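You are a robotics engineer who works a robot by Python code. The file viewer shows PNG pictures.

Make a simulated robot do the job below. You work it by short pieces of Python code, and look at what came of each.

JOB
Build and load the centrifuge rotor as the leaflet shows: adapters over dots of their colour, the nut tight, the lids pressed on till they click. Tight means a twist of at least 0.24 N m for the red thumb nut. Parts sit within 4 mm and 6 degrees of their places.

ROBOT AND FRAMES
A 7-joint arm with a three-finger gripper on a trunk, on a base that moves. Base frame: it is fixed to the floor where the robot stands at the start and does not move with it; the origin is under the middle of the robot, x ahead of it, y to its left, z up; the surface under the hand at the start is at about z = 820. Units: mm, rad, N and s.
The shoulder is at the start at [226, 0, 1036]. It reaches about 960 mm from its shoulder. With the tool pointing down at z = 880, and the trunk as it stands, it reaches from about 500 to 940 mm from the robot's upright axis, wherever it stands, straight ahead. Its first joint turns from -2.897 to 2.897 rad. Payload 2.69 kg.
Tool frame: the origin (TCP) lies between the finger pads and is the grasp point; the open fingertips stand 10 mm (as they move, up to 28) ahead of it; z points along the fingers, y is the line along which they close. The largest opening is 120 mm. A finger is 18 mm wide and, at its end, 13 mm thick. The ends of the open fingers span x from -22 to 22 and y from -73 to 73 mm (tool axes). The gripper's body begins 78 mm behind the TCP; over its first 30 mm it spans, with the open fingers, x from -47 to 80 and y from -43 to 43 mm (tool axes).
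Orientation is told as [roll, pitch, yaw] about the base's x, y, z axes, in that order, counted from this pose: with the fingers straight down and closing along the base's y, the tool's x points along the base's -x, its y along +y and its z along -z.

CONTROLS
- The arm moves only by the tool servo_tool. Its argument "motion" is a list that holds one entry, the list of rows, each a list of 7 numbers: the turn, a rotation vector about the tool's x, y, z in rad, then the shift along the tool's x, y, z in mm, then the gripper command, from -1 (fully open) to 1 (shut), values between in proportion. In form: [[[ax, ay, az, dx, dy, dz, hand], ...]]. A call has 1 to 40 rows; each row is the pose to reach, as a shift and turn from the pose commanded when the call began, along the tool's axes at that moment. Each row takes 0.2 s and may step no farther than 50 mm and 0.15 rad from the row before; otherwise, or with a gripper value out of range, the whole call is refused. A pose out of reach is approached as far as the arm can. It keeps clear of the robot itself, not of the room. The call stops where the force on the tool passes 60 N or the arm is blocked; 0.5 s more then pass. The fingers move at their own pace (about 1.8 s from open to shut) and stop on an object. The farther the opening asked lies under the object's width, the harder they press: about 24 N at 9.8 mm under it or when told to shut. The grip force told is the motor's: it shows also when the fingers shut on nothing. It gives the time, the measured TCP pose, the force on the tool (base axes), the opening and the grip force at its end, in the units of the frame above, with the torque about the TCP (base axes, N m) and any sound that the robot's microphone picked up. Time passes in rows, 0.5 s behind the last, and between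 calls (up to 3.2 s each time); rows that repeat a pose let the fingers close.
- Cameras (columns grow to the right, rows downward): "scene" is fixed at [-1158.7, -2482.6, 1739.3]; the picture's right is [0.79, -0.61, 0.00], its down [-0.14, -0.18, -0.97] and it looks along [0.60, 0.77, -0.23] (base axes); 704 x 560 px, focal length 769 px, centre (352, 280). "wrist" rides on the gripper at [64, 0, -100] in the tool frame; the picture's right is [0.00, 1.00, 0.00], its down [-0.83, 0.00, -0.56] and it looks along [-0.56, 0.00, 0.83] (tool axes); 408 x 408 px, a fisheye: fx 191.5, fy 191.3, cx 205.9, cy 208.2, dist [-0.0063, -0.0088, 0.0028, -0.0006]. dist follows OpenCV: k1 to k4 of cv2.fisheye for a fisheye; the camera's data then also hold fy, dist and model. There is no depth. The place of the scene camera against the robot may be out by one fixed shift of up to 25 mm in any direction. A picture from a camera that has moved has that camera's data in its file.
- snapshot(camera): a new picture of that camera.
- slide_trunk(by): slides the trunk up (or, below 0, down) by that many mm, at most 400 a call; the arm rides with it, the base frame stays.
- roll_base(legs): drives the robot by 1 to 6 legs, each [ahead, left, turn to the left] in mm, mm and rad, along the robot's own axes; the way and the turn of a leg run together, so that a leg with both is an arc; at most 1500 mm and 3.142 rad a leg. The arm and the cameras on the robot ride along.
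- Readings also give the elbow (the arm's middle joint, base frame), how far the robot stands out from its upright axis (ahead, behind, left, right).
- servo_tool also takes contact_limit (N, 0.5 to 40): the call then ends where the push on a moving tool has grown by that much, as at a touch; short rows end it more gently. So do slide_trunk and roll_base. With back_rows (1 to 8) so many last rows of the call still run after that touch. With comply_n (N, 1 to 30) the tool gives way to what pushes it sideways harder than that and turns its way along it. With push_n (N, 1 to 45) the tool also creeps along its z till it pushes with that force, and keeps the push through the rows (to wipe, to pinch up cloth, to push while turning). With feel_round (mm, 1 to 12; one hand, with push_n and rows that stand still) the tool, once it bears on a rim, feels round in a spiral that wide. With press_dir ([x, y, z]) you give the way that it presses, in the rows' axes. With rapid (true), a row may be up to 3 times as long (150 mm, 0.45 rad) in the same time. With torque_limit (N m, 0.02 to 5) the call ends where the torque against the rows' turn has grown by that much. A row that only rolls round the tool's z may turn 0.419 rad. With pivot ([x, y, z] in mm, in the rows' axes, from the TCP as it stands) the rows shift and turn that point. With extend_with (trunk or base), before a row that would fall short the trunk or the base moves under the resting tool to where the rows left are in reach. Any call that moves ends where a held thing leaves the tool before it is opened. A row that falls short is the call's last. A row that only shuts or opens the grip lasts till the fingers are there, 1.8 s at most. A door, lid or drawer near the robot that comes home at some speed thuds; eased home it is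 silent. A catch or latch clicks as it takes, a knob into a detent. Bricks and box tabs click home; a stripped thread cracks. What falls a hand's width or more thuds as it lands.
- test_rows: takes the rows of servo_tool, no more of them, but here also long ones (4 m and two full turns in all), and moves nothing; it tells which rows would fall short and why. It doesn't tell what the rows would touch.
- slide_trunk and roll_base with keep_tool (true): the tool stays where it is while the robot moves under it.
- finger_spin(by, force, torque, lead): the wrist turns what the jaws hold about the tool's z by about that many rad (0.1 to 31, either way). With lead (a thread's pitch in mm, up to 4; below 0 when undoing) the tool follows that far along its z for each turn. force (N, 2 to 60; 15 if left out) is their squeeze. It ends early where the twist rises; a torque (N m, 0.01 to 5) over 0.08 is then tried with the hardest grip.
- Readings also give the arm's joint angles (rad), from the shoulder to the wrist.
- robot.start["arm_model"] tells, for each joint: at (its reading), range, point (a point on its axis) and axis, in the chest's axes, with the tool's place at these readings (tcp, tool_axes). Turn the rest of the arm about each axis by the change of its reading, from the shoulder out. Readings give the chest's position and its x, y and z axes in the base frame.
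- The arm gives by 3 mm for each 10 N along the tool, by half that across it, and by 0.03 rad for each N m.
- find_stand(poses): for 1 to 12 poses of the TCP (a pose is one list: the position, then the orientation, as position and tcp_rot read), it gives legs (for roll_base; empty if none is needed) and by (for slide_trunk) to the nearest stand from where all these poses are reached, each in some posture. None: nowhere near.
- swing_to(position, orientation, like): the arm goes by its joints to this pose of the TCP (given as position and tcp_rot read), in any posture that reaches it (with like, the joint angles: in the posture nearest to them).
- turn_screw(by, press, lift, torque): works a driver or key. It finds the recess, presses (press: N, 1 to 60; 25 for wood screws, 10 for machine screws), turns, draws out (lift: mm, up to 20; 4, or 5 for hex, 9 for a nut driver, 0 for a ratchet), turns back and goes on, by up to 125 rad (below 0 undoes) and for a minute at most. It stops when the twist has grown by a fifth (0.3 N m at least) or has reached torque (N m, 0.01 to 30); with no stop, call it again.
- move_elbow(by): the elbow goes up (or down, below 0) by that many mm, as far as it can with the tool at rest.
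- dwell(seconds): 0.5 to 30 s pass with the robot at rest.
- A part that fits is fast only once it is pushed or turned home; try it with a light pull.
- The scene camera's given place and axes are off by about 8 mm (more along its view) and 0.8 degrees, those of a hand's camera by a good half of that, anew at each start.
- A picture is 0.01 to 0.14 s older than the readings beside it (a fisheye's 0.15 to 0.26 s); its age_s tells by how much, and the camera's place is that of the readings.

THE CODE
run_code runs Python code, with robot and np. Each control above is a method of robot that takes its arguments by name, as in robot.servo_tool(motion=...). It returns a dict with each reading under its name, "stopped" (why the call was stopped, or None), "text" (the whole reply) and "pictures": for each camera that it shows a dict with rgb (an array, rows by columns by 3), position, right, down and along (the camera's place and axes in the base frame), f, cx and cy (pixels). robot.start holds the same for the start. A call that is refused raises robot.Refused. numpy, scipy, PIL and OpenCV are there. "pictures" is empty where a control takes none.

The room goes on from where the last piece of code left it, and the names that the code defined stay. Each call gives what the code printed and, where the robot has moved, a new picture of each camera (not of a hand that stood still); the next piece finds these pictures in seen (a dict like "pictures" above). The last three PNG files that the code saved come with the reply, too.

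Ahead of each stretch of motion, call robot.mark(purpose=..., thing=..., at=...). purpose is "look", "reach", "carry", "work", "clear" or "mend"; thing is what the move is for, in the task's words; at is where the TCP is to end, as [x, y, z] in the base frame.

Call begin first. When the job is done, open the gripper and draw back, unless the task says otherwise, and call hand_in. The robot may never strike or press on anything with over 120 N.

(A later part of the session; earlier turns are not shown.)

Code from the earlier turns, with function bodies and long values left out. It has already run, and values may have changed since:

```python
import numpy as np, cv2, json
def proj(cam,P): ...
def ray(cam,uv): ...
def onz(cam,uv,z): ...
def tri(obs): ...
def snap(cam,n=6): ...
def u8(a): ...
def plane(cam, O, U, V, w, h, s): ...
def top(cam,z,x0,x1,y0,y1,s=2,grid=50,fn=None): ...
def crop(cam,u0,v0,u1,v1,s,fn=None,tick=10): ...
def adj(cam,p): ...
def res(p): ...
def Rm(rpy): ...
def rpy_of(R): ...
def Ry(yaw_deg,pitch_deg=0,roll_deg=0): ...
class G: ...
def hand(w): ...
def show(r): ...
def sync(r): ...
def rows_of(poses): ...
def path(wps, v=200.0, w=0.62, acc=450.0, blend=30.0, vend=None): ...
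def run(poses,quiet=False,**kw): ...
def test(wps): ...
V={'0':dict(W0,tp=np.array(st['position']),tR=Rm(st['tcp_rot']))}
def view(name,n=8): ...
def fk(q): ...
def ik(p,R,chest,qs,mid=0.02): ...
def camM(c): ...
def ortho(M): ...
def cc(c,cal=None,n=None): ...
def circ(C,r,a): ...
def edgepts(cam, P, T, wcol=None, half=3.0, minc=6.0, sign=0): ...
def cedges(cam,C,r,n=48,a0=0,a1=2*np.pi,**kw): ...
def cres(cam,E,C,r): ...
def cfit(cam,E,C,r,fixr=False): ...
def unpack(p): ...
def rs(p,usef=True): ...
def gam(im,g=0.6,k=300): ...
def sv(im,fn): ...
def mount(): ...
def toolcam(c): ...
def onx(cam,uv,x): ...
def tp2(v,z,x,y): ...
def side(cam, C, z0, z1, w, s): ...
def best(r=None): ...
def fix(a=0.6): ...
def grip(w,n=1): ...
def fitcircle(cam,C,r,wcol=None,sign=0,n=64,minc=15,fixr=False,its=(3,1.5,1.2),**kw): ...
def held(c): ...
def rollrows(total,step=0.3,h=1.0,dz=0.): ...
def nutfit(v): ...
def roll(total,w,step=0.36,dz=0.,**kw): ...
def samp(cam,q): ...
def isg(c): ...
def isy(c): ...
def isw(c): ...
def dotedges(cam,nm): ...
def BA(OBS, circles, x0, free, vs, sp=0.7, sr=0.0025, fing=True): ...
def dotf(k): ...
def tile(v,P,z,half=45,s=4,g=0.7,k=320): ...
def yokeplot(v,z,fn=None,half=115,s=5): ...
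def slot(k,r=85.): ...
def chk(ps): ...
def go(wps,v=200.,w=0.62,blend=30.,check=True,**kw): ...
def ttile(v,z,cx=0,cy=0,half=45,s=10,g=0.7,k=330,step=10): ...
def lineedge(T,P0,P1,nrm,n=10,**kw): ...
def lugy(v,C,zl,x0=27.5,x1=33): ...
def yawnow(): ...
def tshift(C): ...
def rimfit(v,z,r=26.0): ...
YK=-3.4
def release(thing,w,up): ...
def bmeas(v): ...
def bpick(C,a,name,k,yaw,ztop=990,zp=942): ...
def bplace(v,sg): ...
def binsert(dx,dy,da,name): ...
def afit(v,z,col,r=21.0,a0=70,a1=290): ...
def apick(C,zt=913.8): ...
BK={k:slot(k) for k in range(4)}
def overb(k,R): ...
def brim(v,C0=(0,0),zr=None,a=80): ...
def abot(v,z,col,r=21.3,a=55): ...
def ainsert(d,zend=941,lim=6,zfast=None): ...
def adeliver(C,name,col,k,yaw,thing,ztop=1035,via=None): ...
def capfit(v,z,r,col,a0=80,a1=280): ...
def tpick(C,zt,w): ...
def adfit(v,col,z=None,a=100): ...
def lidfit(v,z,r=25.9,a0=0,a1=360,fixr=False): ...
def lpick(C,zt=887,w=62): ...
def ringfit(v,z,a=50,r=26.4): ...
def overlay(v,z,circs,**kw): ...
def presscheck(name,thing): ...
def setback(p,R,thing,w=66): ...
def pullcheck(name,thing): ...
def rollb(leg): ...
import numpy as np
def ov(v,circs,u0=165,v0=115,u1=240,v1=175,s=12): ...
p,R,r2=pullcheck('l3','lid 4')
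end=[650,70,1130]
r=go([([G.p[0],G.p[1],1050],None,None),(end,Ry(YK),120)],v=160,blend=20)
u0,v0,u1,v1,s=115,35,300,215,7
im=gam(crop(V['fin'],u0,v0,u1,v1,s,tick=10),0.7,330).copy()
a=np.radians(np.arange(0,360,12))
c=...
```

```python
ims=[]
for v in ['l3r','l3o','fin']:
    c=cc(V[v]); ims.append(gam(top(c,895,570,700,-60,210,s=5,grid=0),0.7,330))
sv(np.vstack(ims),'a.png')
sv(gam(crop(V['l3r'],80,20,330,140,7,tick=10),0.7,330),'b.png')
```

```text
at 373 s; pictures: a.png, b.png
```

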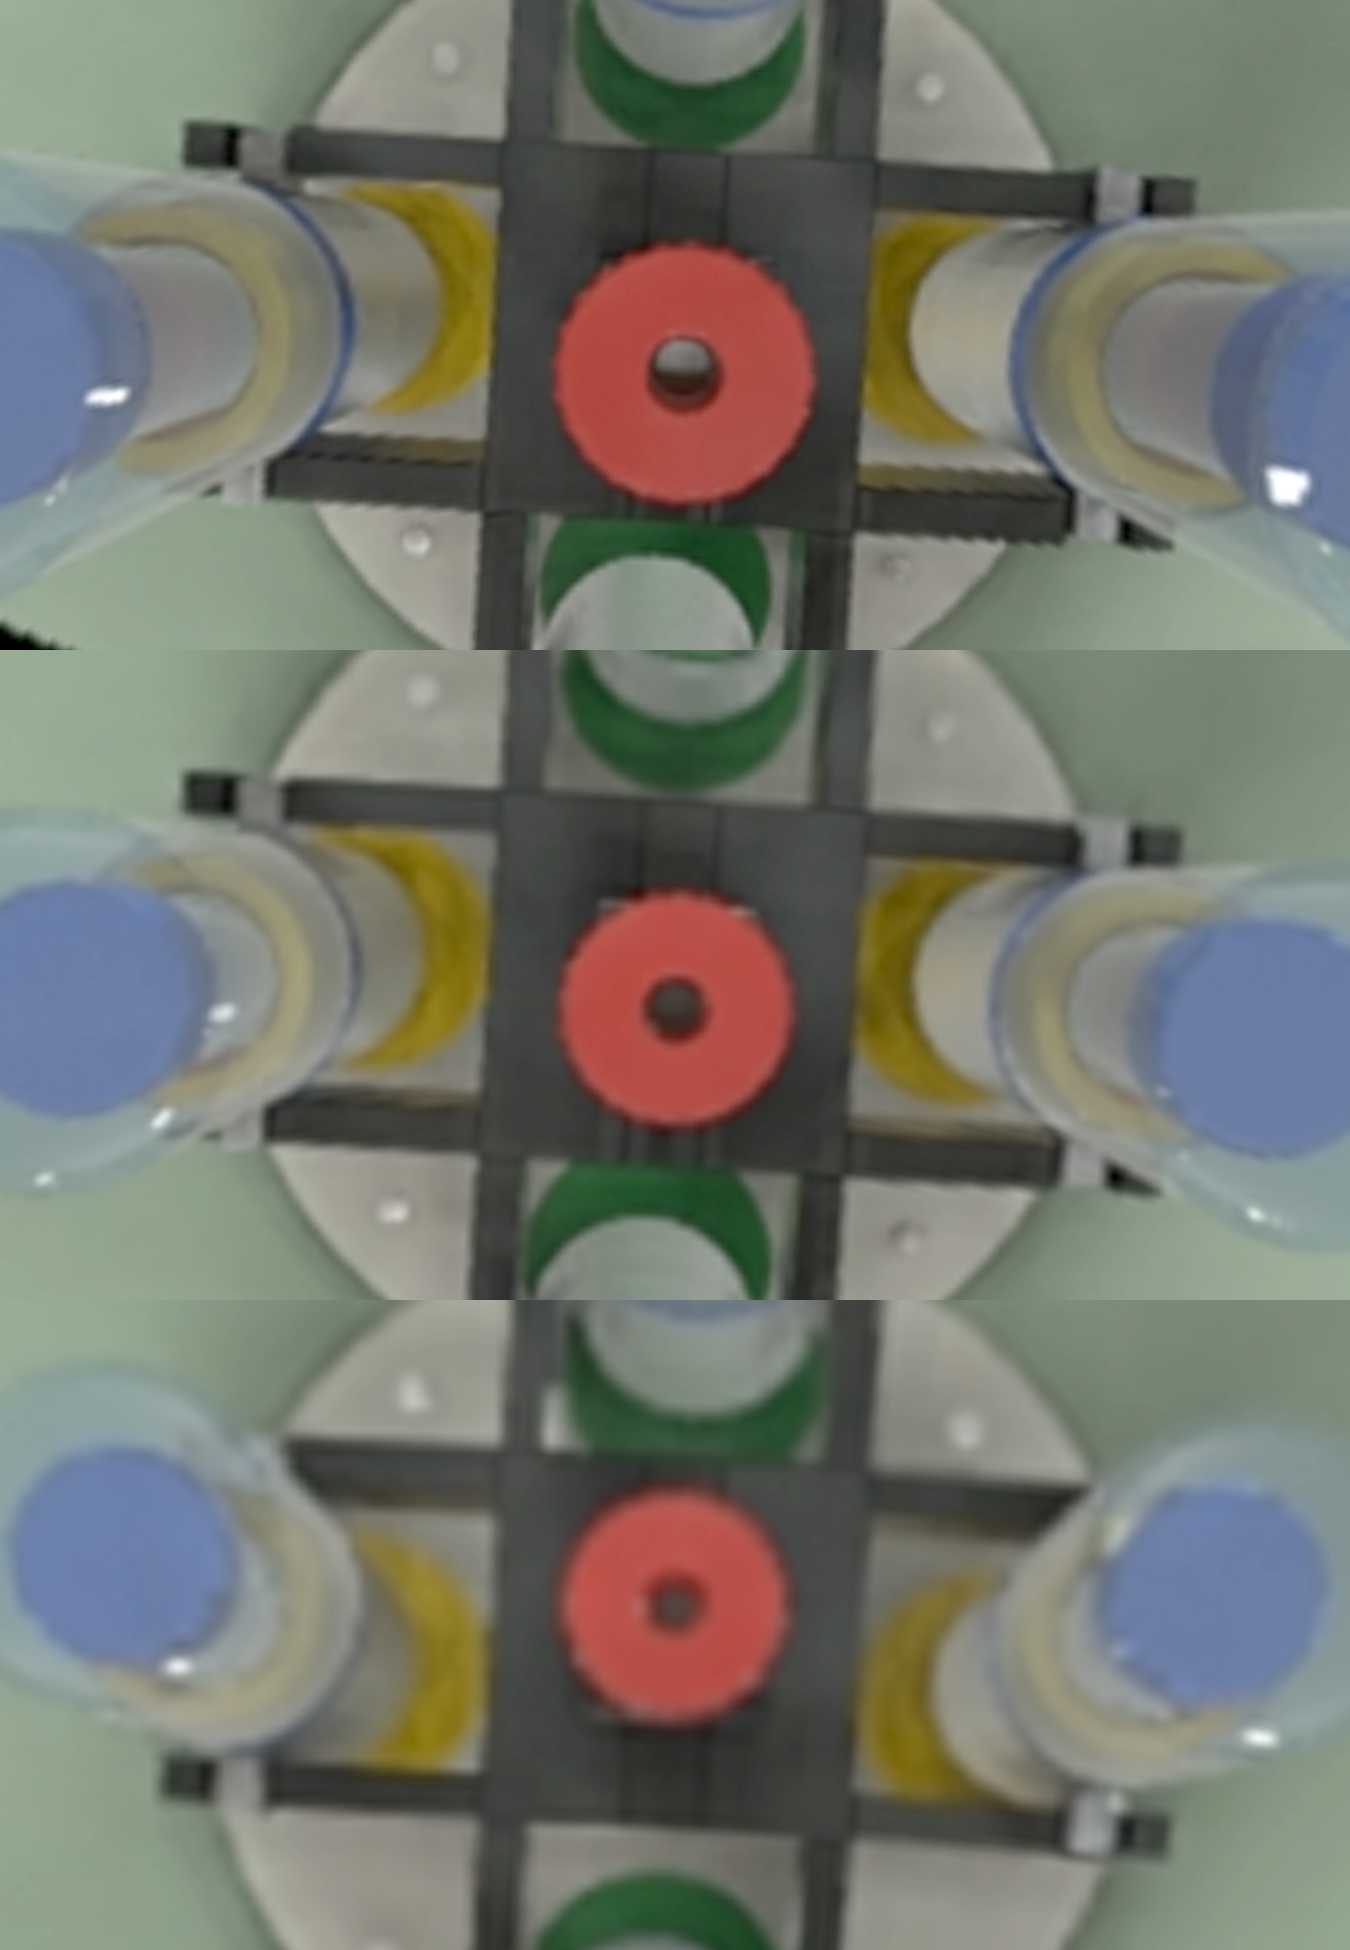

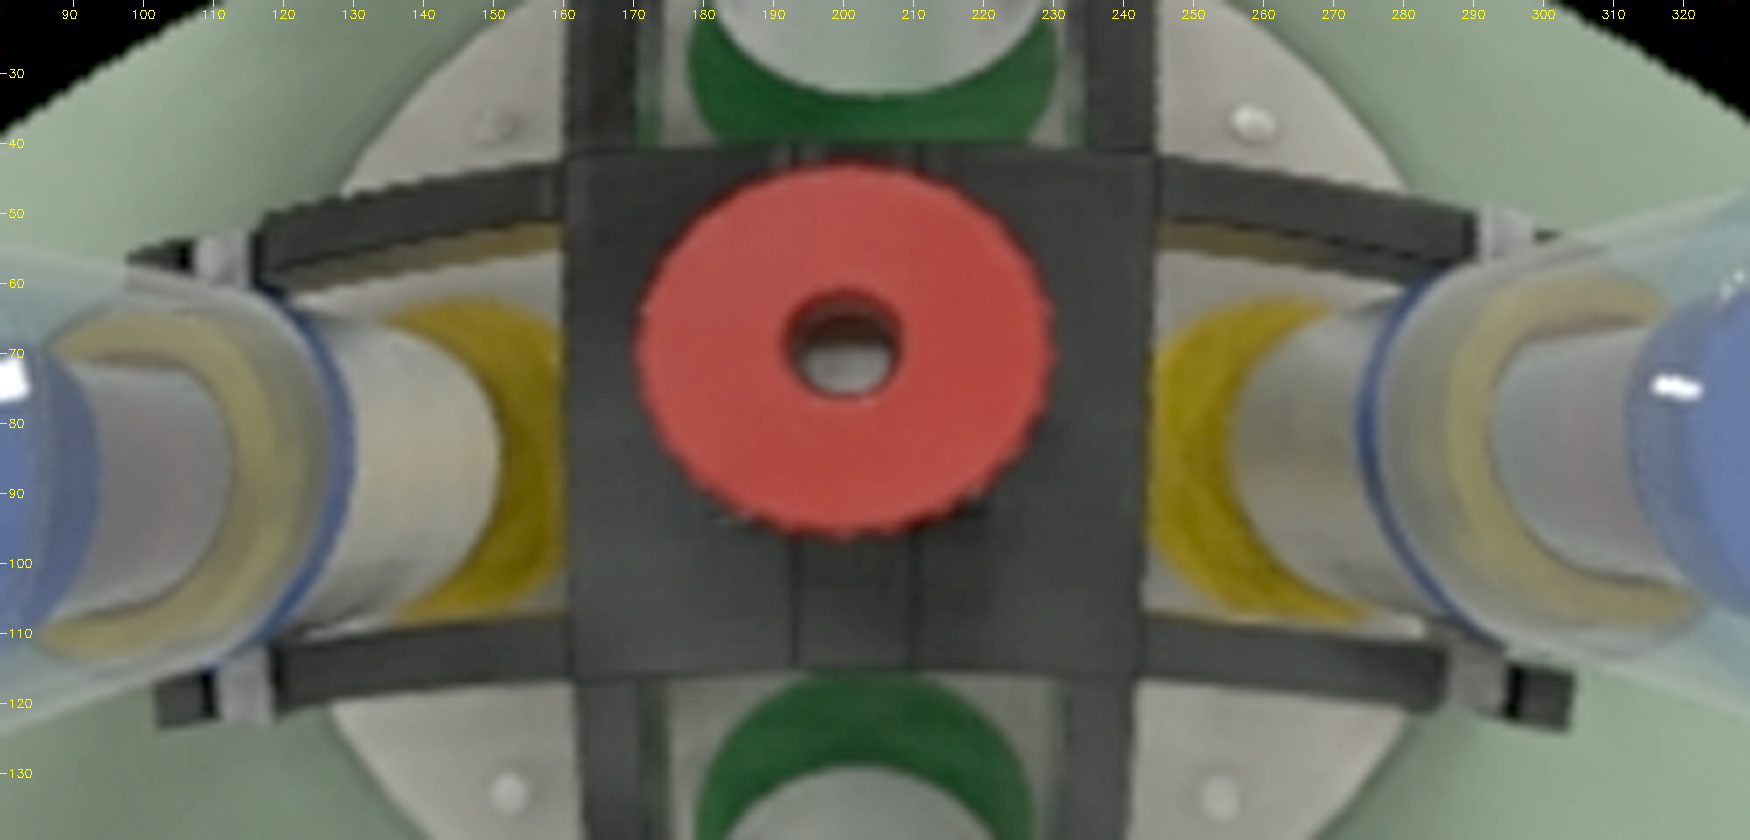

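Request:
hand_in()

```text
Handed in.
```

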